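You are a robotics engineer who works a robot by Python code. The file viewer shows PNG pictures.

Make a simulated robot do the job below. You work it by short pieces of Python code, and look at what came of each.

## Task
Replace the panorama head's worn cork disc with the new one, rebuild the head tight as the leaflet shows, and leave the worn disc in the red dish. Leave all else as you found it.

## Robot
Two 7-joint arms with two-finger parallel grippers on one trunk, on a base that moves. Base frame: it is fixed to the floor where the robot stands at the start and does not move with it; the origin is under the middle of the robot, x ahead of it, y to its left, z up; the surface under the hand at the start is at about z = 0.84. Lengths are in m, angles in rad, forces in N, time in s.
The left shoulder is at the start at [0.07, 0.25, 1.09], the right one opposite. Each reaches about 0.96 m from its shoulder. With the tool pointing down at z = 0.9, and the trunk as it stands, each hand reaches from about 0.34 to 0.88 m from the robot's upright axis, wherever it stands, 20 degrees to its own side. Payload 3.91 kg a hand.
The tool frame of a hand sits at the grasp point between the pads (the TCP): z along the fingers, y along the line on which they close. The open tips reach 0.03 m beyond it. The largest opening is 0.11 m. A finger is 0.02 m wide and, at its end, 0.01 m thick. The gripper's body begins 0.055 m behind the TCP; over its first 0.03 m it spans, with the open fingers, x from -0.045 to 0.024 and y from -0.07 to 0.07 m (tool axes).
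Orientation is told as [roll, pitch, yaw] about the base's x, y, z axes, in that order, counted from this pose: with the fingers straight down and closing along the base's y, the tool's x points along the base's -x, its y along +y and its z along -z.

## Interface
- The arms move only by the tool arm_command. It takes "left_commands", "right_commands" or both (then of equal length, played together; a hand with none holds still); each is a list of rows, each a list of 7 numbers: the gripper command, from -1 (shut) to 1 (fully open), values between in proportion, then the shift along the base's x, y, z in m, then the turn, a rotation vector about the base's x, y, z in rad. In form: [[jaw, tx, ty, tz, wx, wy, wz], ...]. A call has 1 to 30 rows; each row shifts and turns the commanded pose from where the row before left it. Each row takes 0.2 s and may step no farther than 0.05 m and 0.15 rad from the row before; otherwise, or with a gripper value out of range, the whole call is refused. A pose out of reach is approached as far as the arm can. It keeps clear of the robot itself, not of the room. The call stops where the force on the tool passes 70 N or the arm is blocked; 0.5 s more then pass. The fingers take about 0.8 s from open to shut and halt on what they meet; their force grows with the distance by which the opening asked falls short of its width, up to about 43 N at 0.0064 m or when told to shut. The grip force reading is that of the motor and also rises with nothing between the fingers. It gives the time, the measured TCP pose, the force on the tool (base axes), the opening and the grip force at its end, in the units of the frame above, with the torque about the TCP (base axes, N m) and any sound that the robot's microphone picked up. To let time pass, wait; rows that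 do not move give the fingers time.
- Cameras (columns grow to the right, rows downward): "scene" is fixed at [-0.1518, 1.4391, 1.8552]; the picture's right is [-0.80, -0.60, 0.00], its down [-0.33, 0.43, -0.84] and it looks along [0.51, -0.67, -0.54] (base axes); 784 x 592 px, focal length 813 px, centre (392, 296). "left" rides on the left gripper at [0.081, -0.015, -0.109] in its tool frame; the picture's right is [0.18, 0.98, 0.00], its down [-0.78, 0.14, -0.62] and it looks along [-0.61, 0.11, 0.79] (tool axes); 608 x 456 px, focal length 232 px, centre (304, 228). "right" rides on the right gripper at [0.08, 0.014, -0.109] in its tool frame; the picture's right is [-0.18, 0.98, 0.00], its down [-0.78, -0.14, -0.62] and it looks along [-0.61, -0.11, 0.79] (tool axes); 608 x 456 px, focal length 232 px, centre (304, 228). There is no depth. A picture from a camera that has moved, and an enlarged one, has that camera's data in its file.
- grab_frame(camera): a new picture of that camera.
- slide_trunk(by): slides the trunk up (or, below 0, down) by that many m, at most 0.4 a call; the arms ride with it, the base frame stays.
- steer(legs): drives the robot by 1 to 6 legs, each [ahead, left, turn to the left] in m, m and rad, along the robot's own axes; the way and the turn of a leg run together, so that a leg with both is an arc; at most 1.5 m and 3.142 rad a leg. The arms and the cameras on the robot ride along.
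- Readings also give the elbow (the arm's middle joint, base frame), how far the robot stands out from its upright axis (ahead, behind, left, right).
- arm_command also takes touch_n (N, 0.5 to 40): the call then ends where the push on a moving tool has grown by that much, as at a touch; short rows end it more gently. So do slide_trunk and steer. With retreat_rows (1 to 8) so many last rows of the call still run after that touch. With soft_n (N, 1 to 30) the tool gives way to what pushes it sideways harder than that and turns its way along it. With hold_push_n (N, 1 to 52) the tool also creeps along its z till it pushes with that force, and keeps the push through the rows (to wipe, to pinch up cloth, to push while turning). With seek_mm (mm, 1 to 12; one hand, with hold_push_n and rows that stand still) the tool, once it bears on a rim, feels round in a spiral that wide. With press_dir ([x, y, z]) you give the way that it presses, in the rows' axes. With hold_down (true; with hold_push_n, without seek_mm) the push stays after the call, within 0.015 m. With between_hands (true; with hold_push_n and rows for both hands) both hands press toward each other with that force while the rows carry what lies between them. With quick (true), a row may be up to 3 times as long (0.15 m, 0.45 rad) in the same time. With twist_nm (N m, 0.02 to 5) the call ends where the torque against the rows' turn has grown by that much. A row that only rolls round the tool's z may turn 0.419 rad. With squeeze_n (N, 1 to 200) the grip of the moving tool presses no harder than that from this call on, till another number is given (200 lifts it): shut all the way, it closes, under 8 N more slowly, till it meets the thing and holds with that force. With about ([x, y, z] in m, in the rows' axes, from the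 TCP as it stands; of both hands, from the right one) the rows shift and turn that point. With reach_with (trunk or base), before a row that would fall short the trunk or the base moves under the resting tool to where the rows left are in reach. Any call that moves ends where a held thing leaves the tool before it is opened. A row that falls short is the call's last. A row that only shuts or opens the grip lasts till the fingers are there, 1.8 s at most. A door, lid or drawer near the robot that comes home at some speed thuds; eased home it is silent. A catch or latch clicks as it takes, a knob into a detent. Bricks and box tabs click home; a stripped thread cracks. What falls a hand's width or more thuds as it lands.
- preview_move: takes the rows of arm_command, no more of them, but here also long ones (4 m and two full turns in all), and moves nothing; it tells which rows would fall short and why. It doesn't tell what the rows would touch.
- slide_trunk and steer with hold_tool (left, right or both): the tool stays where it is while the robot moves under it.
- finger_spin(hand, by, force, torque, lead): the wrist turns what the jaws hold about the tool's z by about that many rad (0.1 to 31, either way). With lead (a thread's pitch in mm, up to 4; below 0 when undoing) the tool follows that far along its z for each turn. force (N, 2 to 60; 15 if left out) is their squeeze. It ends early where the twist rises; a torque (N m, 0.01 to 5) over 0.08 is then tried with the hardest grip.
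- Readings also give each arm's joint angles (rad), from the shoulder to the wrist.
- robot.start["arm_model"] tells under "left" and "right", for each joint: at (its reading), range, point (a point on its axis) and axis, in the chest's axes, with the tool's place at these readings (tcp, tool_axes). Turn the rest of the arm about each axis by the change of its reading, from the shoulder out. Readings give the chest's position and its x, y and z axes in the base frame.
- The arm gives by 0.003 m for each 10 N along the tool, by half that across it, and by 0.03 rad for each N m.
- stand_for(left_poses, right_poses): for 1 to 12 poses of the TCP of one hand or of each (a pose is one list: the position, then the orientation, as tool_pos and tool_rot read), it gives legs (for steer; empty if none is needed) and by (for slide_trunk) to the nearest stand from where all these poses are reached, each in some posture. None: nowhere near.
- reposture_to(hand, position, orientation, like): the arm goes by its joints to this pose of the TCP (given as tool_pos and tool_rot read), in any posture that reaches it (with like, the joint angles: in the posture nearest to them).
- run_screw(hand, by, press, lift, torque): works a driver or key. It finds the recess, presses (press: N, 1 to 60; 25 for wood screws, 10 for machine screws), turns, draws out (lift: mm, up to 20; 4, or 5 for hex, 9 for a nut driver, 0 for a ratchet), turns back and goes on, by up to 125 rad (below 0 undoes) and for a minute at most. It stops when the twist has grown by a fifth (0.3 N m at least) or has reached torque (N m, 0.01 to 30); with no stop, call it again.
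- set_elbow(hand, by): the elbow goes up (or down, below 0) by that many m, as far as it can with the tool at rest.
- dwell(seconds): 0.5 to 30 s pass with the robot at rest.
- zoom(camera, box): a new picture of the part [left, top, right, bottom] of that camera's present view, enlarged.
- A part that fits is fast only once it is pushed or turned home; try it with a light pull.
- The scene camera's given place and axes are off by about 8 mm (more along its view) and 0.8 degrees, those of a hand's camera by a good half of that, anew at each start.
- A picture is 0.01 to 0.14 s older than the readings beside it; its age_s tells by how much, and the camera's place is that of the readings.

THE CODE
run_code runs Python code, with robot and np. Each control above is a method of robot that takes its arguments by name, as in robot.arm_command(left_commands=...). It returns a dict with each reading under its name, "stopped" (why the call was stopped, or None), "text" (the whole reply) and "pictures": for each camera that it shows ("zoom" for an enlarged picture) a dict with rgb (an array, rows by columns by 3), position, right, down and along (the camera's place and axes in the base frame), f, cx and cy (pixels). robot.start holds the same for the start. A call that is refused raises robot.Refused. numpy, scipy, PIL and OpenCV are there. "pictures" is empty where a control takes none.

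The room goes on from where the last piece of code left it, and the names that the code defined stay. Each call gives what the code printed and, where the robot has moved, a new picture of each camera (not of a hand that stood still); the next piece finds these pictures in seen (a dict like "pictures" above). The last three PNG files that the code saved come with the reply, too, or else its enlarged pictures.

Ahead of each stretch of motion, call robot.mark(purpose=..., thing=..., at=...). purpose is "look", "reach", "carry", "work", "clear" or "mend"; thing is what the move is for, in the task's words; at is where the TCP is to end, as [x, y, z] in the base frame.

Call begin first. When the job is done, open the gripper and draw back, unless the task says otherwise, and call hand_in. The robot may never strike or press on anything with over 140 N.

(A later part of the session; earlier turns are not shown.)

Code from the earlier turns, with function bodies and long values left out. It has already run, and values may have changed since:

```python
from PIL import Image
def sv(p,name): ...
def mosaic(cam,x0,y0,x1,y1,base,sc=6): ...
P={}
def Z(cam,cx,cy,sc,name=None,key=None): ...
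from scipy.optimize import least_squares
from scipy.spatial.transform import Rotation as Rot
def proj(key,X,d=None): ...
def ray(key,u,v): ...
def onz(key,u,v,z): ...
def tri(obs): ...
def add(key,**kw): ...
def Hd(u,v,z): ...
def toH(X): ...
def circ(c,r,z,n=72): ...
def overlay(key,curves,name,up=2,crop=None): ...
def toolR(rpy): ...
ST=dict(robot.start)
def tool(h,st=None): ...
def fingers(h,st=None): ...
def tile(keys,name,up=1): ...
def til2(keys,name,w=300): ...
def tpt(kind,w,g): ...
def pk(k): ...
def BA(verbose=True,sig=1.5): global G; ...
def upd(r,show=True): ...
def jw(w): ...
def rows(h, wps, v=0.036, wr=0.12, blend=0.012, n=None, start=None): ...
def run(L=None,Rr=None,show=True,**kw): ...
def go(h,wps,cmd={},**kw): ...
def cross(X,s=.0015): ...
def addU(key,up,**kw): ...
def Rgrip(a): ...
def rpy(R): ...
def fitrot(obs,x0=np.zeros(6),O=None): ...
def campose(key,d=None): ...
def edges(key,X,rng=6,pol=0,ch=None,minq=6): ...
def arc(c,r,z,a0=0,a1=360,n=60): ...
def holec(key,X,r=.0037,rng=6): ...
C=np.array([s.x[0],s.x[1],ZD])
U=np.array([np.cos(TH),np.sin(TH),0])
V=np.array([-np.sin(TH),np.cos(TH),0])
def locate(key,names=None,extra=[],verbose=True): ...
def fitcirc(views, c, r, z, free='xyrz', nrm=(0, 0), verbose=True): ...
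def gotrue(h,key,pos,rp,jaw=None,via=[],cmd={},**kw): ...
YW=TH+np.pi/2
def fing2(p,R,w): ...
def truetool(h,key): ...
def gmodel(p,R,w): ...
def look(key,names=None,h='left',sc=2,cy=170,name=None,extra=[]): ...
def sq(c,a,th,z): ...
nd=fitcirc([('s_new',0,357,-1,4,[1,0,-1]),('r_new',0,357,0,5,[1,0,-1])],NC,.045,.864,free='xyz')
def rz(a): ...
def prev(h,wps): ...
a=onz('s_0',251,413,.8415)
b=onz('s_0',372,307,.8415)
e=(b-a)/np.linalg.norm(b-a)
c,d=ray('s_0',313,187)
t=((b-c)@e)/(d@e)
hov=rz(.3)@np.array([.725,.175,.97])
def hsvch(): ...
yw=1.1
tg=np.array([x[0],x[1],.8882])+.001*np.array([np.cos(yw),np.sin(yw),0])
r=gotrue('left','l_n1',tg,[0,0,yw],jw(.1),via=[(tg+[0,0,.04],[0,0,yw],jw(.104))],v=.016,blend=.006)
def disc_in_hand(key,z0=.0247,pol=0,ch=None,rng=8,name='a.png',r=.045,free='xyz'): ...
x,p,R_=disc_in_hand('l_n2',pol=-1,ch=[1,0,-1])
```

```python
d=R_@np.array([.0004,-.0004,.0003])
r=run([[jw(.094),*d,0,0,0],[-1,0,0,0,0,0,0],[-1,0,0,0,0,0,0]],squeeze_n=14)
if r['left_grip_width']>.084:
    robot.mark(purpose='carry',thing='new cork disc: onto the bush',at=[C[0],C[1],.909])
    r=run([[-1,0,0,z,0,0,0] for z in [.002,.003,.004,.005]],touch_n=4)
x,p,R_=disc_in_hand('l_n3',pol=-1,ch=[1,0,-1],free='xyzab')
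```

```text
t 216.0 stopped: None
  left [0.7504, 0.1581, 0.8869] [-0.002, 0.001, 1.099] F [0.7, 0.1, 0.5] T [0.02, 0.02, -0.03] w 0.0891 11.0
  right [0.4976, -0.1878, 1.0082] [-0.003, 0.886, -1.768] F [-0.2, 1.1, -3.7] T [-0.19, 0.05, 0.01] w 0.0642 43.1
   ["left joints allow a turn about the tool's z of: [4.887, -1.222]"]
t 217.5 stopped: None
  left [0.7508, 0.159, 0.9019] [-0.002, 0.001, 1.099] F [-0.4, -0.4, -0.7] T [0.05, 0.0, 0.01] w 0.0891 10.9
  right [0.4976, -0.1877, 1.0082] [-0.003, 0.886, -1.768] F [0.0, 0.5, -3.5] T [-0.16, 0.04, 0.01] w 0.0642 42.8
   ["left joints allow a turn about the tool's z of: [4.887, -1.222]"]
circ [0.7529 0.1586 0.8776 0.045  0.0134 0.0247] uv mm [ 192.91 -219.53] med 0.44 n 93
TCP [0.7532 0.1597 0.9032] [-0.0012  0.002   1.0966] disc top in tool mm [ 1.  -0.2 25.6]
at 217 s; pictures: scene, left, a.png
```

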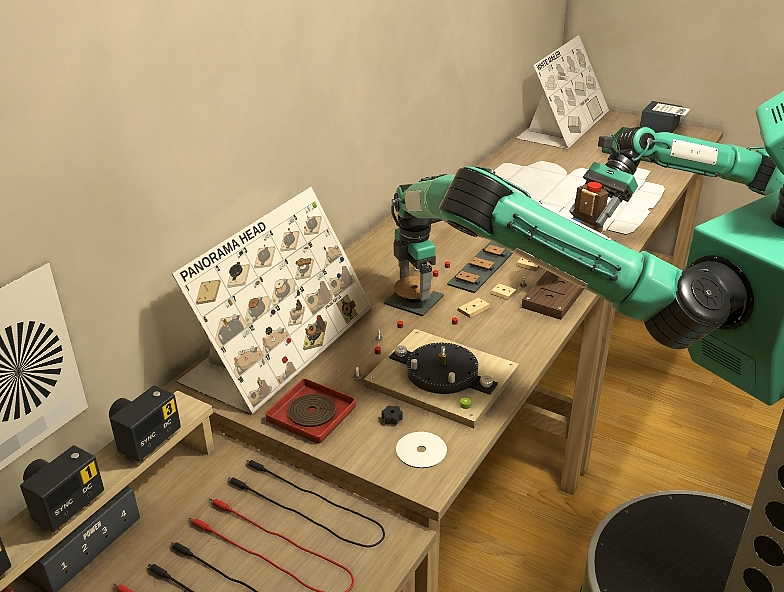

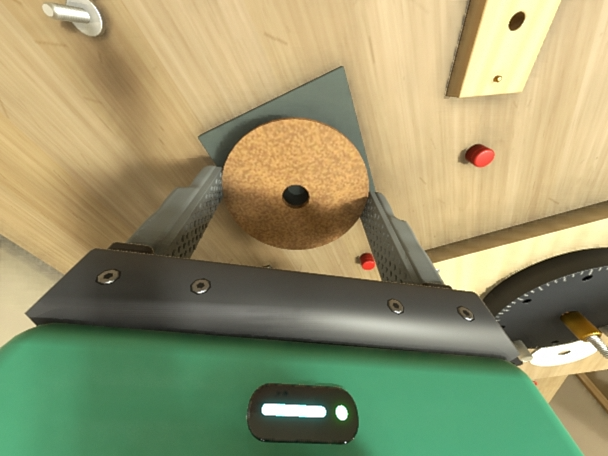

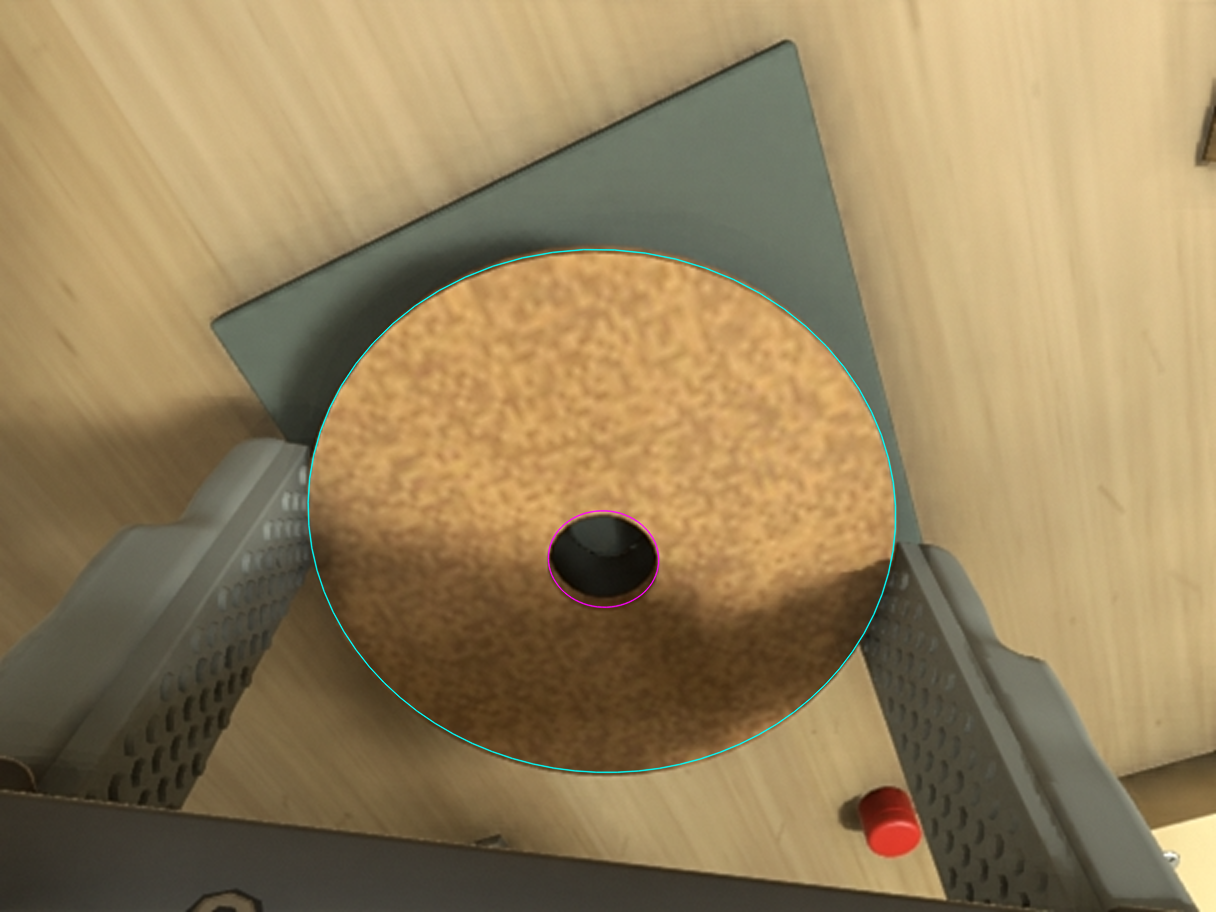

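```python
p,_,_=tool('left')
r=go('left',[([p[0]-.01,p[1]+.01,.955],None,-1),([C[0]+.012,C[1]-.012,.972],[0,0,YW],None),([C[0],C[1],.955],[0,0,YW],None)],v=.028,blend=.008)
def held(key,skey,rr=.045,ch=[1,0,-1],pol=-1,z0=.025,names=['h45','h270','h315','hfar'],sarcs=[(-110,-10)]):
    p,R_=look(key,names); Z('scene',445,345,6,None,skey)
    c=p+R_@[.0013,-.0003,z0]
    vs=lambda g:[(key,-75,-15,pol,g,ch),(key,25,170,pol,g,ch),(key,200,255,pol,g,ch)]+[(skey,a,b,pol,g,ch) for a,b in sarcs]
    x=fitcirc(vs(6),c,rr,c[2],free='xyz',verbose=False); x=fitcirc(vs(2.5),x,rr,x[2],free='xyzab')
    print('disc in tool mm',((x[:3]-p)@R_*1000).round(1))
    def tc(r,dz=0):
        X=circ(x,r,x[2]+dz); X[:,2]+=(X[:,0]-x[0])*x[4]+(X[:,1]-x[1])*x[5]; return X
    overlay(key,[tc(rr),tc(.0086),circ(C,.0028,.9185)],'a.png'); overlay(skey,[tc(rr),tc(.0086),circ(C,.0028,.9185)],'b.png',up=3,crop=[190,170,600,520])
    return x,p,R_
x,p,R_=held('l_n4','s_n4')
```

```text
t 221.7 stopped: None
  left [0.5387, 0.3562, 0.9544] [0.005, 0.003, 1.676] F [0.0, 0.6, -0.1] T [0.05, 0.0, -0.04] w 0.0891 11.2
  right [0.4977, -0.1871, 1.0083] [-0.002, 0.882, -1.768] F [-0.4, 0.2, -4.5] T [-0.2, 0.0, 0.01] w 0.0642 43.3
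   ["left joints allow a turn about the tool's z of: [5.411, -1.047]"]
l_n4 fix [ 0.2 -0.5  0.4  0.3  0.5  1.4] {'h45': [0.1, 0.1], 'h270': [-0.1, -0.0], 'h315': [-0.0, 0.0], 'hfar': [0.1, -0.1]}
l_n4 TCP [0.54   0.3579 0.9539] [0.005  0.0017 1.6704] tip uvz [ 3.000e-01 -5.000e-01  9.239e+02]
circ [ 0.5402  0.357   0.9289  0.045  -0.0069  0.0085] uv mm [ 0.58 -1.35] med 0.23 n 105
disc in tool mm [ 0.9 -0.3 25. ]
at 222 s; pictures: scene, left, a.png, b.png
```

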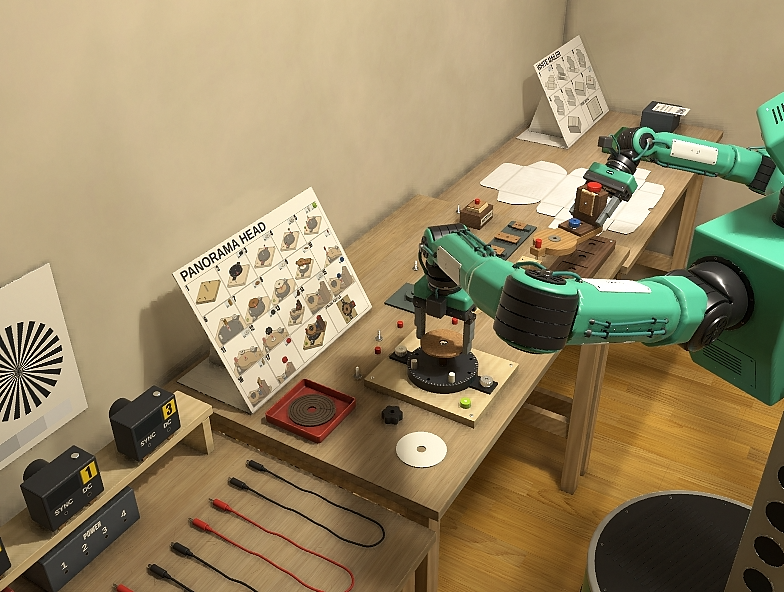

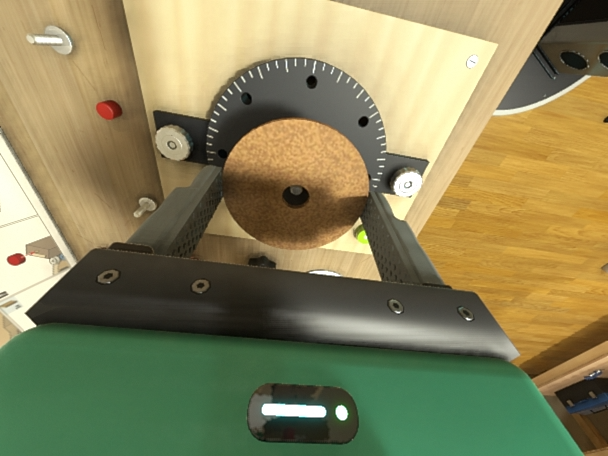

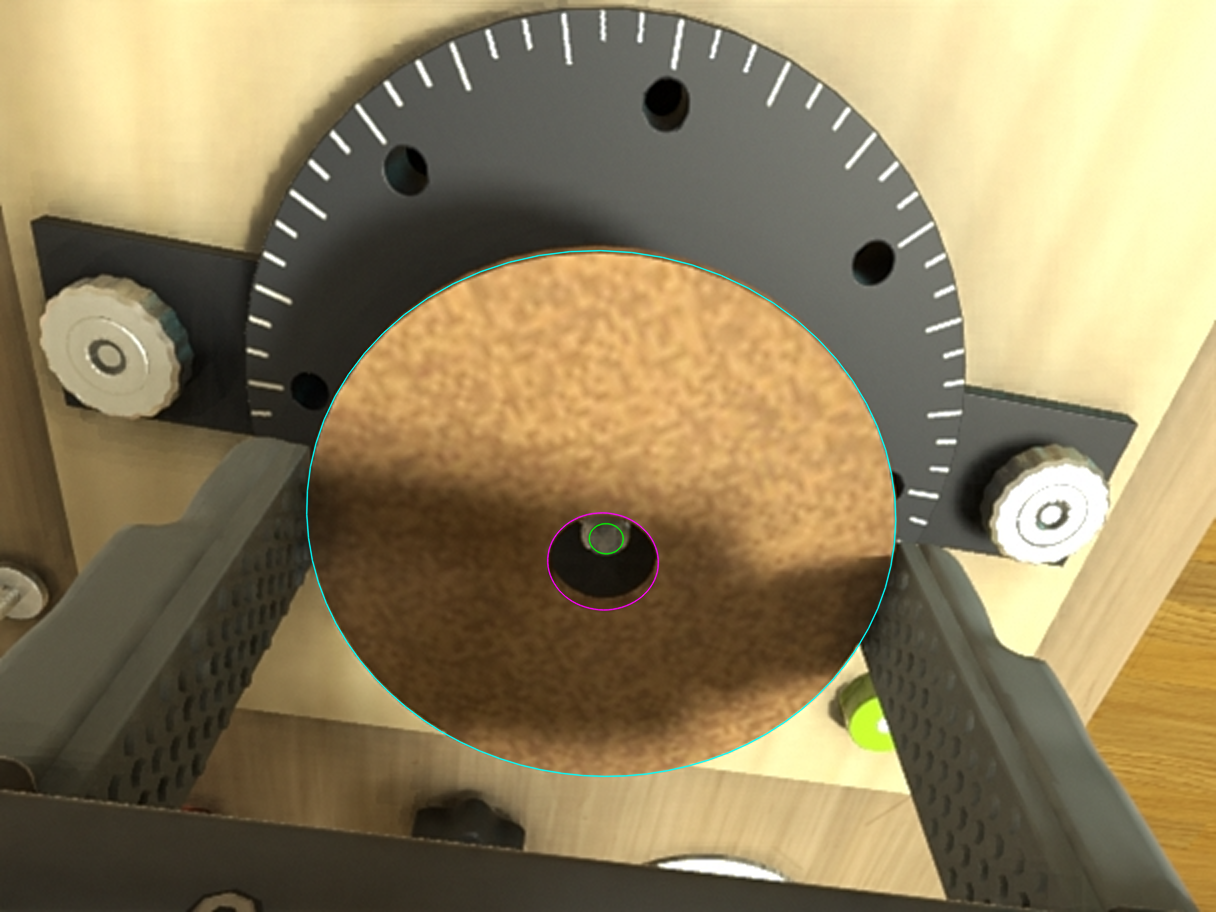

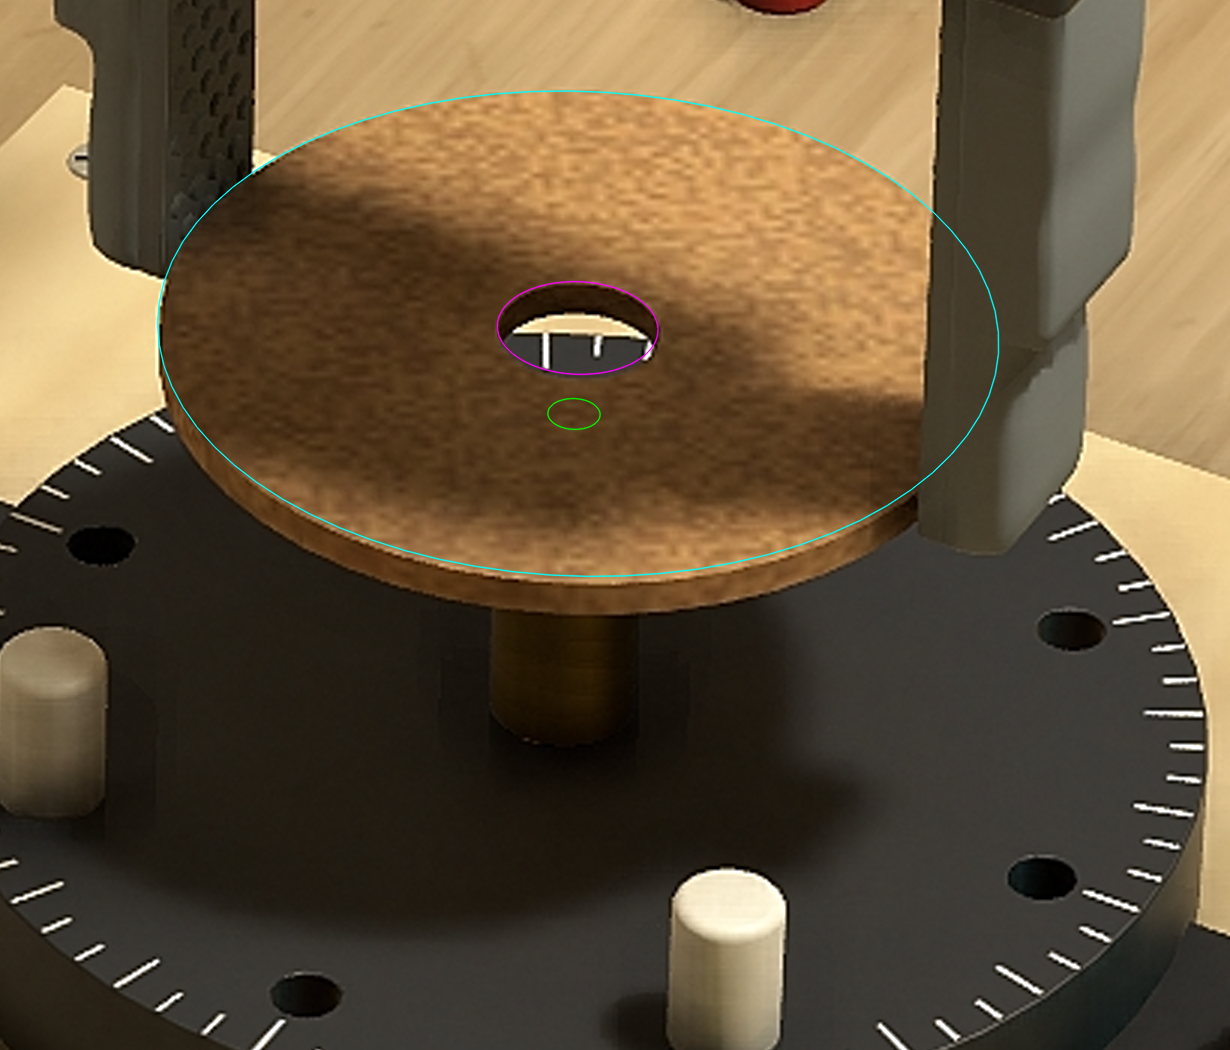

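```python
def step(d,n,jaw=-1,w=(0,0,0),**kw):
    f=np.diff((1-np.cos(np.linspace(0,np.pi,n+1)))/2)
    return run([[jaw,*(np.array(d)*a),*(np.array(w)*a)] for a in f],**kw)
BU=Hd(.0004,.0002,.901)
d=np.r_[BU[:2]-x[:2],.9075-x[2]]
r=step(d,6,touch_n=3)
x,p,R_=held('l_n5','s_n5',names=['h45','h270','h315'])
```

```text
t 223.3 stopped: None
  left [0.5384, 0.3569, 0.9336] [0.003, 0.004, 1.673] F [-0.6, -0.2, 0.2] T [0.0, -0.01, -0.04] w 0.0891 10.9
  right [0.4977, -0.1871, 1.0083] [-0.002, 0.882, -1.768] F [-1.1, -0.1, -3.3] T [-0.14, 0.06, -0.03] w 0.0642 42.7
   ["left joints allow a turn about the tool's z of: [5.411, -1.047]"]
l_n5 fix [ 0.6  0.8 -0.2 -0.5 -0.2  1.9] {'h45': [-0.0, 0.2], 'h270': [-0.0, -0.2], 'h315': [0.1, 0.0]}
l_n5 TCP [0.5389 0.3593 0.9333] [0.0047 0.0041 1.6701] tip uvz [-7.000e-01  9.000e-01  9.033e+02]
circ [ 0.5391  0.3584  0.9082  0.045  -0.0068  0.0041] uv mm [-0.43  0.12] med 0.24 n 113
disc in tool mm [ 0.8 -0.3 25.1]
at 223 s; pictures: scene, left, a.png, b.png
```

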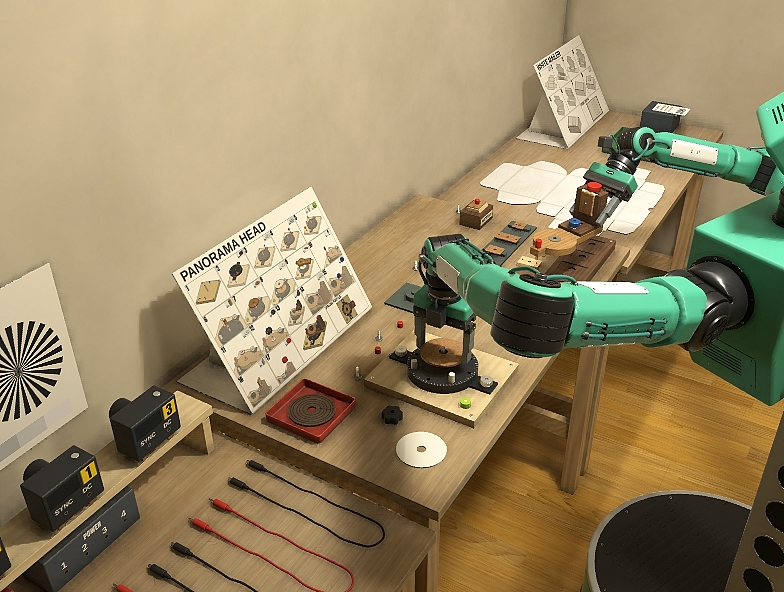

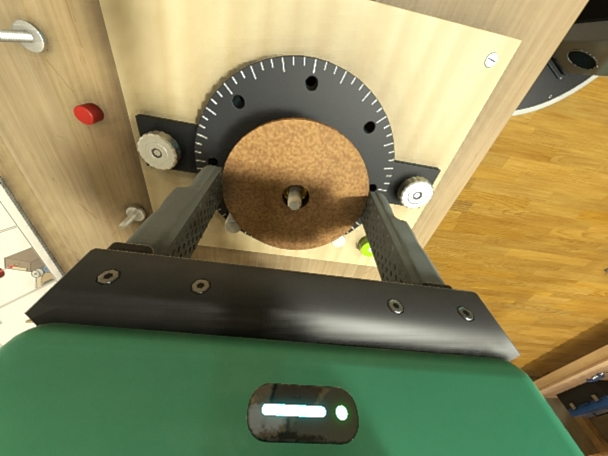

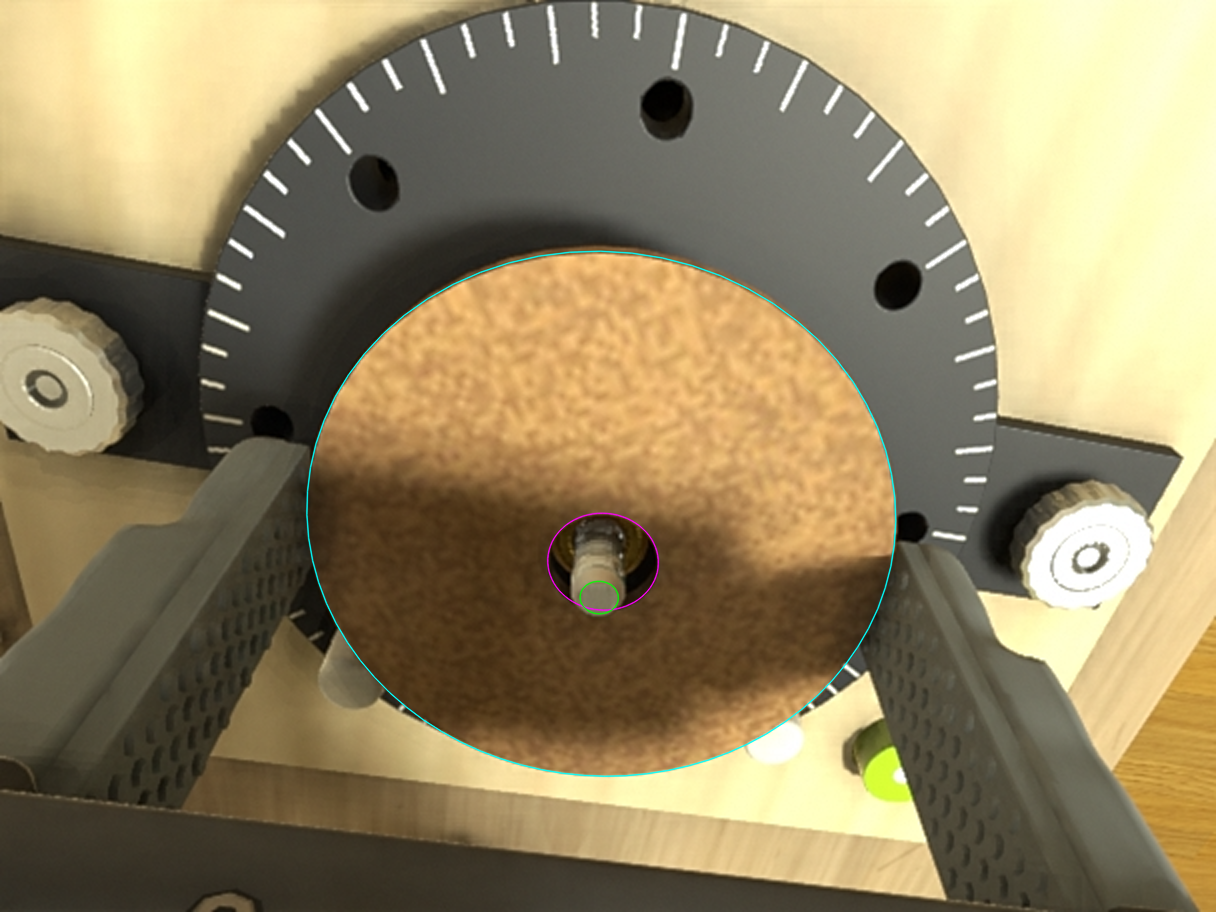

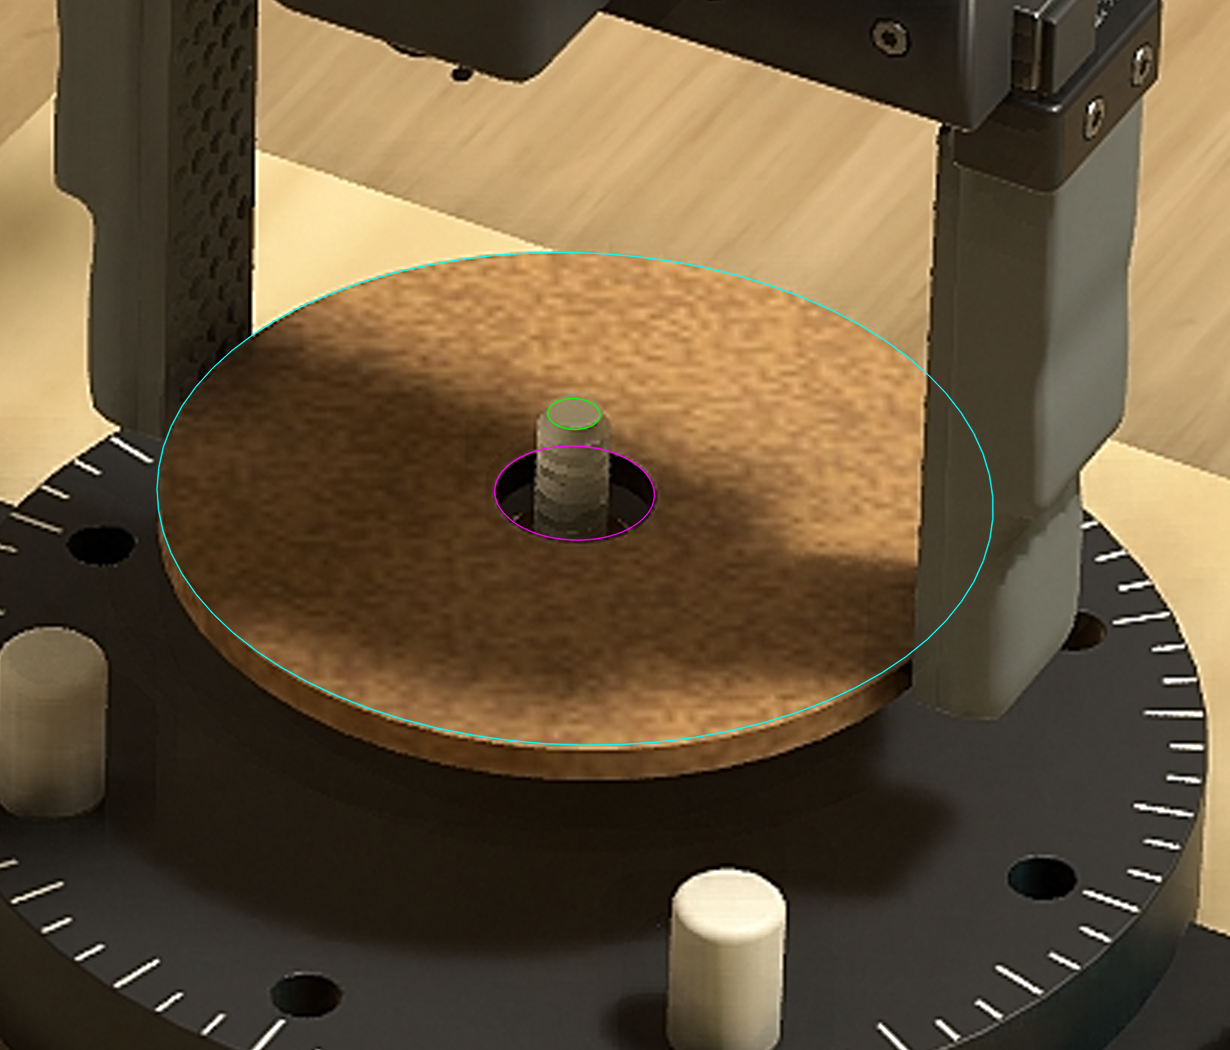

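```python
d=U*.0007-V*.0001
r=run([[-1,d[0],d[1],-.0005,0,0,0]]+[[-1,0,0,z,0,0,0] for z in [-.001,-.001,-.0012,-.0012,-.0015,-.0015,-.002]],touch_n=2.5)
x,p,R_=held('l_n6','s_n6',names=['h45','h270','h315'])
```

```text
t 225.2 stopped: stopped in row 7 (left hand): the force on the tool changed by as much as was asked; the commanded pose now lies on the row's line, as far along as the tool got
  left [0.5399, 0.3575, 0.9286] [0.003, 0.003, 1.673] F [0.2, 0.2, 0.5] T [0.01, 0.0, -0.01] w 0.0891 10.6
  right [0.4977, -0.1871, 1.0082] [-0.001, 0.885, -1.767] F [0.7, -0.4, -3.3] T [-0.21, 0.03, -0.02] w 0.0642 42.8
   ["left joints allow a turn about the tool's z of: [5.411, -1.047]", "stopped in row 7 (left hand): the force on the tool changed by as much as was asked; the commanded pose now lies on the row's line, as far along as the tool got"]
l_n6 fix [ 0.9 -1.  -1.2  0.2  0.6  0.6] {'h45': [0.0, 0.1], 'h270': [-0.1, -0.2], 'h315': [0.1, 0.1]}
l_n6 TCP [0.5402 0.3595 0.9292] [0.0036 0.0024 1.6699] tip uvz [7.000e-01 1.000e+00 8.992e+02]
circ [0.5404 0.3591 0.9077 0.045  0.0081 0.0112] uv mm [0.98 0.68] med 0.47 n 52
disc in tool mm [ 0.4 -0.3 21.5]
at 225 s; pictures: scene, left, a.png, b.png
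```

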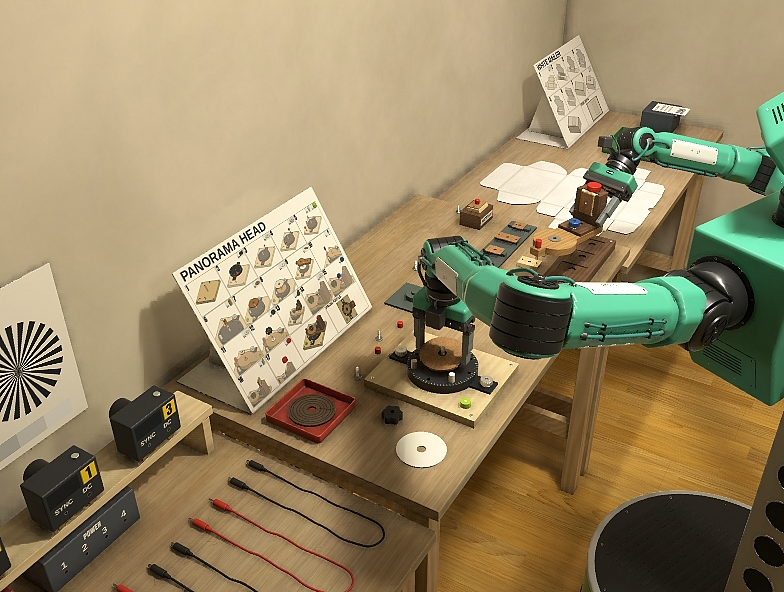

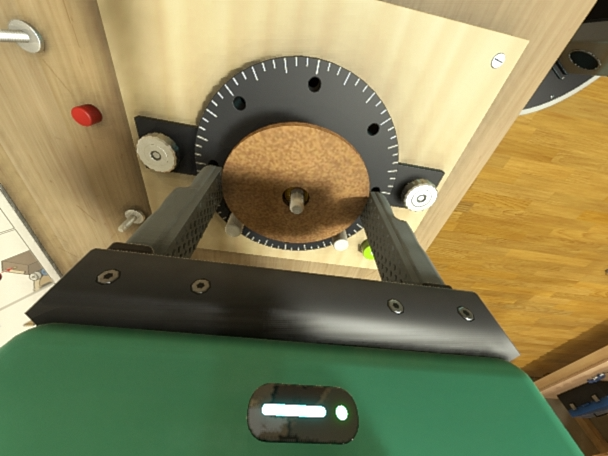

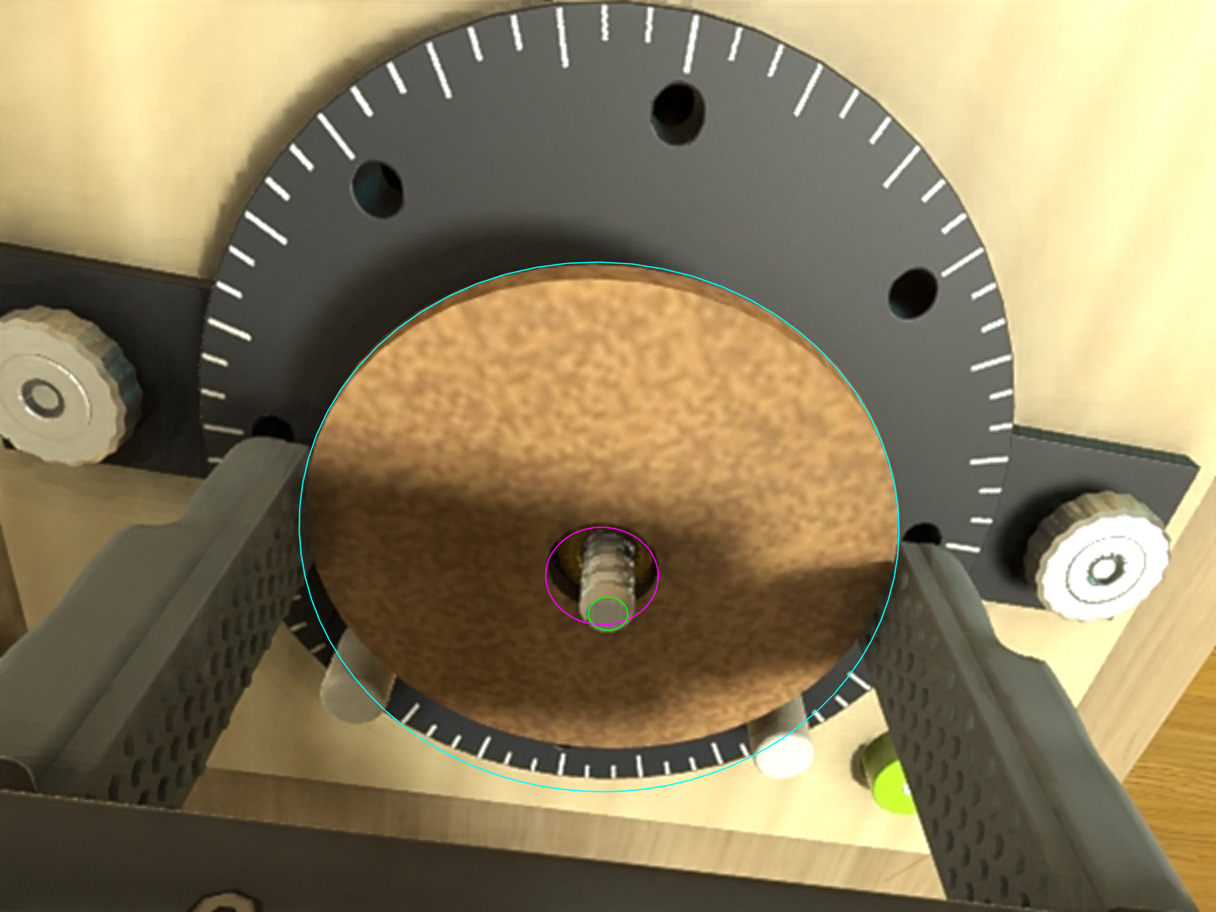

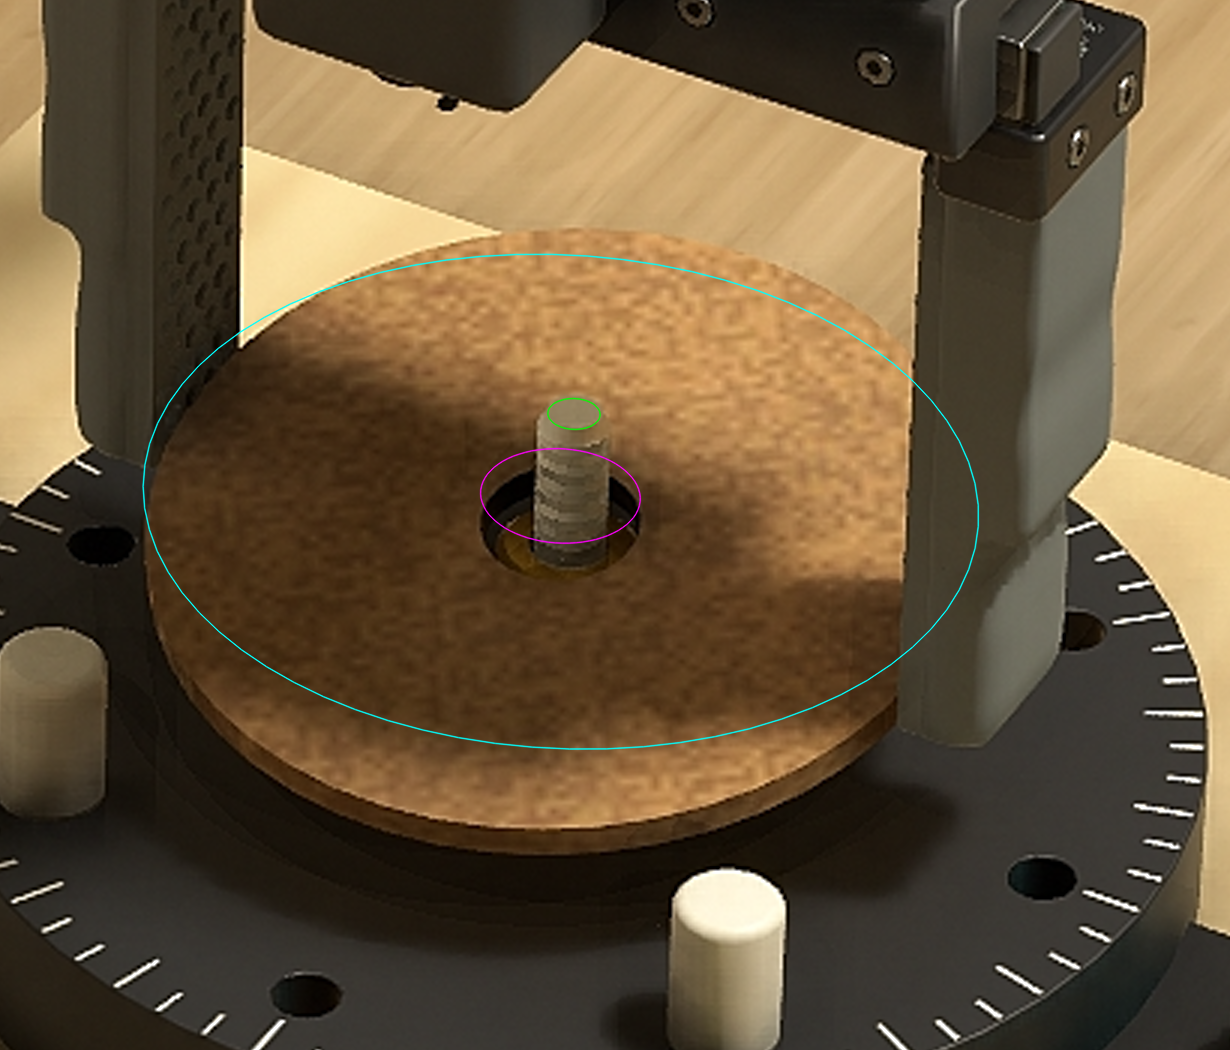

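```python
def tcirc(x,r,dz=0,a0=0,a1=360,n=90):
    nn=np.array([-x[4],-x[5],1.]);nn/=np.linalg.norm(nn); e1=np.array([1,0,x[4]]);e1=e1/np.linalg.norm(e1);e2=np.cross(nn,e1)
    a=np.radians(np.linspace(a0,a1,n)); return x[:3]+nn*dz+r*(np.cos(a)[:,None]*e1+np.sin(a)[:,None]*e2)
def fitdisc(views,x0,verbose=True,its=4):
    # views: key,r,dz,a0,a1,pol,rng,ch
    x=np.array(x0,float); m=[0,1,2,4,5]
    for it in range(its):
        A=lambda x,v:tcirc(x,v[1],v[2],v[3],v[4],int(abs(v[4]-v[3])/3)+2)
        E=[(v,)+edges(v[0],A(x,v),v[6] if it<2 else min(v[6],2.5),v[5],ch=v[7],minq=1.5) for v in views]
        def f(y):
            xx=x.copy();xx[m]=y
            return np.concatenate([np.sum((proj(v[0],A(xx,v))-e)*n,1)[ok] for v,e,n,ok in E])
        s=least_squares(f,x[m],x_scale=.001,loss='cauchy',f_scale=.5); x[m]=s.x
    g=np.array([x[4],x[5],0])
    if verbose: print('disc uv mm',(toH(x[:3])[:2]*1000).round(2),'z',x[2].round(4),'slope u,v deg',np.degrees(np.arctan([g@U,g@V])).round(1),'med',np.median(np.abs(s.fun)).round(2),len(s.fun))
    return x
RB=[1,0,-1]
def cviews(lk,sk,g,th=.004):
    return [(lk,.045,0,35,160,-1,g,RB),(lk,.045,0,-130,-40,-1,g,None),(sk,.045,0,-110,-10,-1,g,RB),(sk,.045,-th,60,165,-1,g,RB),(sk,.045,0,70,165,-1,min(g,3),None),(sk,.0086,0,-130,30,1,min(g,4),None)]
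x0=np.r_[Hd(.001,-.0005,.9041),.045,*(V[:2]*-.2)]
x=fitdisc(cviews('l_n6','s_n6',6),x0)
def showdisc(x,lk,sk,th=.004):
    cv=[tcirc(x,.045),tcirc(x,.0086),tcirc(x,.045,-th),circ(BU,.008,.900)]
    overlay(lk,cv,'a.png'); overlay(sk,cv,'b.png',up=3,crop=[190,200,600,520])
showdisc(x,'l_n6','s_n6')
Z('left',297,197,6,None,'l_b6'); im=np.asarray(P['l_b6']['rgb']).astype(float); Image.fromarray((255*(im/255)**.55).astype(np.uint8)).resize((1216,912)).save('c.png')
```

```text
disc uv mm [0.76 0.88] z 0.9042 slope u,v deg [  0.5 -10.1] med 0.18 223
at 225 s; pictures: a.png, b.png, c.png
```

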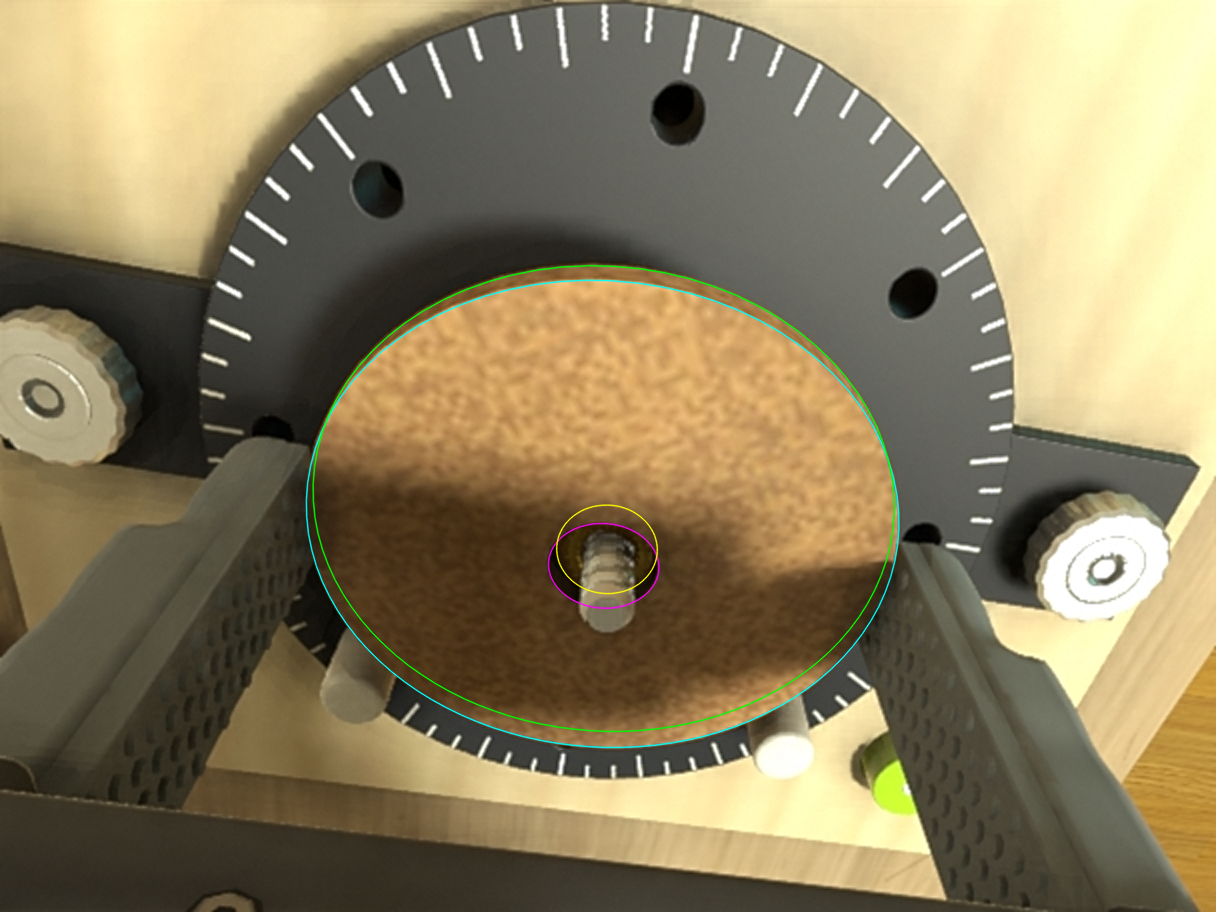

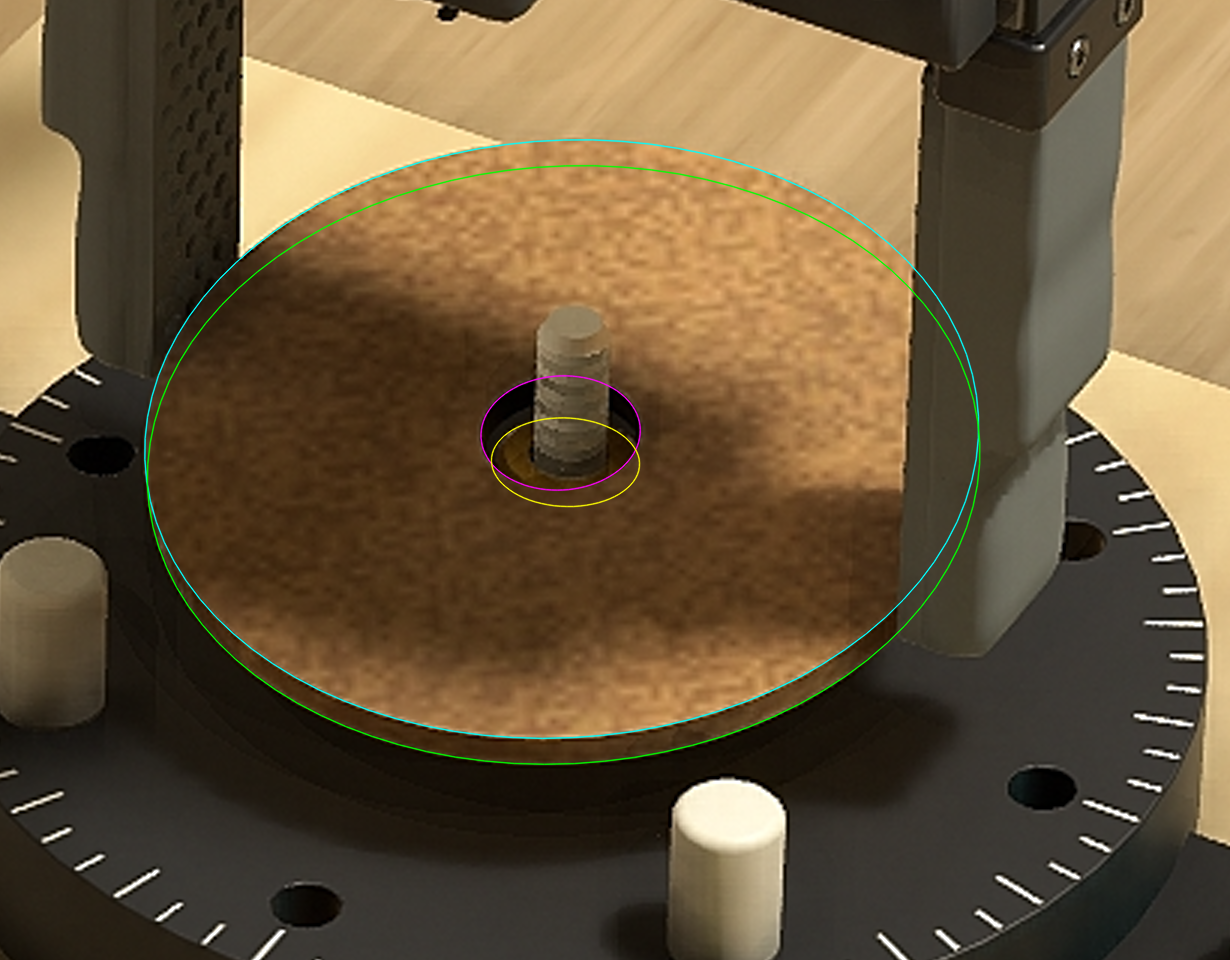

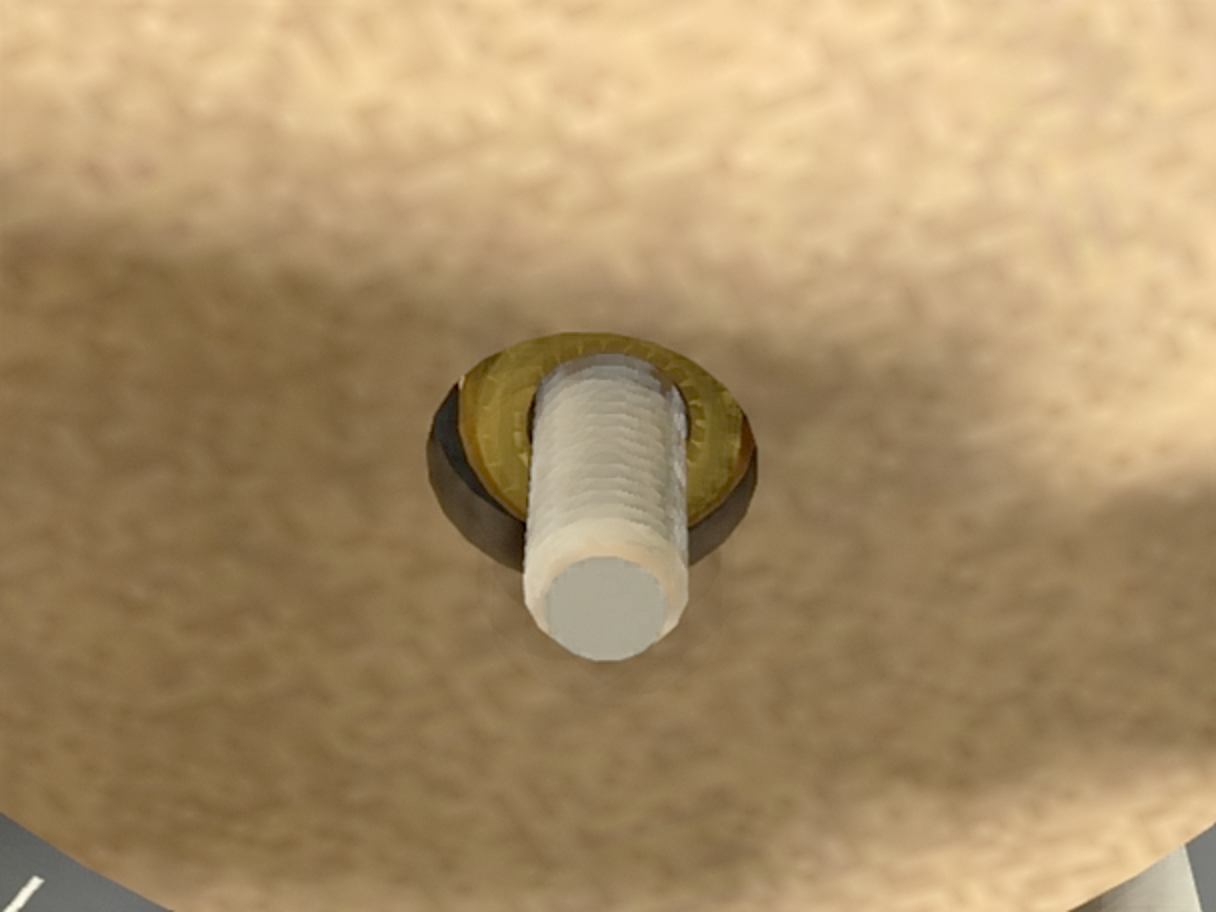

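```python
robot.mark(purpose='mend',thing='new cork disc: level it over the bush',at=[C[0],C[1]-.004,.931])
def move_disc(x,p,target,wv,n,**kw):
    Rw=Rot.from_rotvec(wv).as_matrix(); 
    f=(1-np.cos(np.linspace(0,np.pi,n+1)))/2
    ps=[x[:3]+(target-x[:3])*a+Rot.from_rotvec(np.array(wv)*a).as_matrix()@(p-x[:3]) for a in f]
    return run([[-1,*(ps[i+1]-ps[i]),*(np.array(wv)*(f[i+1]-f[i]))] for i in range(n)],**kw)
p,R_=truetool('left','l_n6')
r=move_disc(x,p,Hd(0.0001,0.0001,.9063),U*np.radians(9.8),7)
p,R_=look('l_n7',['h45','h270','h315']); Z('scene',445,345,6,None,'s_n7')
x=fitdisc(cviews('l_n7','s_n7',6),np.r_[Hd(0,0,.9063),.045,0,0]); showdisc(x,'l_n7','s_n7')
```

```text
t 226.9 stopped: None
  left [0.5409, 0.3539, 0.9307] [-0.003, -0.17, 1.67] F [0.1, 0.4, -0.8] T [0.01, -0.05, 0.0] w 0.0891 11.4
  right [0.4979, -0.1873, 1.0081] [-0.001, 0.885, -1.767] F [0.3, -0.6, -3.7] T [-0.21, 0.03, -0.01] w 0.0642 42.6
   ["left joints allow a turn about the tool's z of: [5.411, -0.524]"]
l_n7 fix [ 0.9  1.3 -0.5 -0.4 -0.3  1.2] {'h45': [-0.0, 0.1], 'h270': [0.0, -0.0], 'h315': [0.0, -0.0]}
l_n7 TCP [0.5407 0.355  0.9311] [ 1.1000e-03 -1.7070e-01  1.6676e+00] tip uvz [8.000e-01 1.600e+00 9.016e+02]
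disc uv mm [0.9  0.53] z 0.9065 slope u,v deg [ 0.6 -0.3] med 0.17 210
at 227 s; pictures: scene, left, a.png, b.png
```

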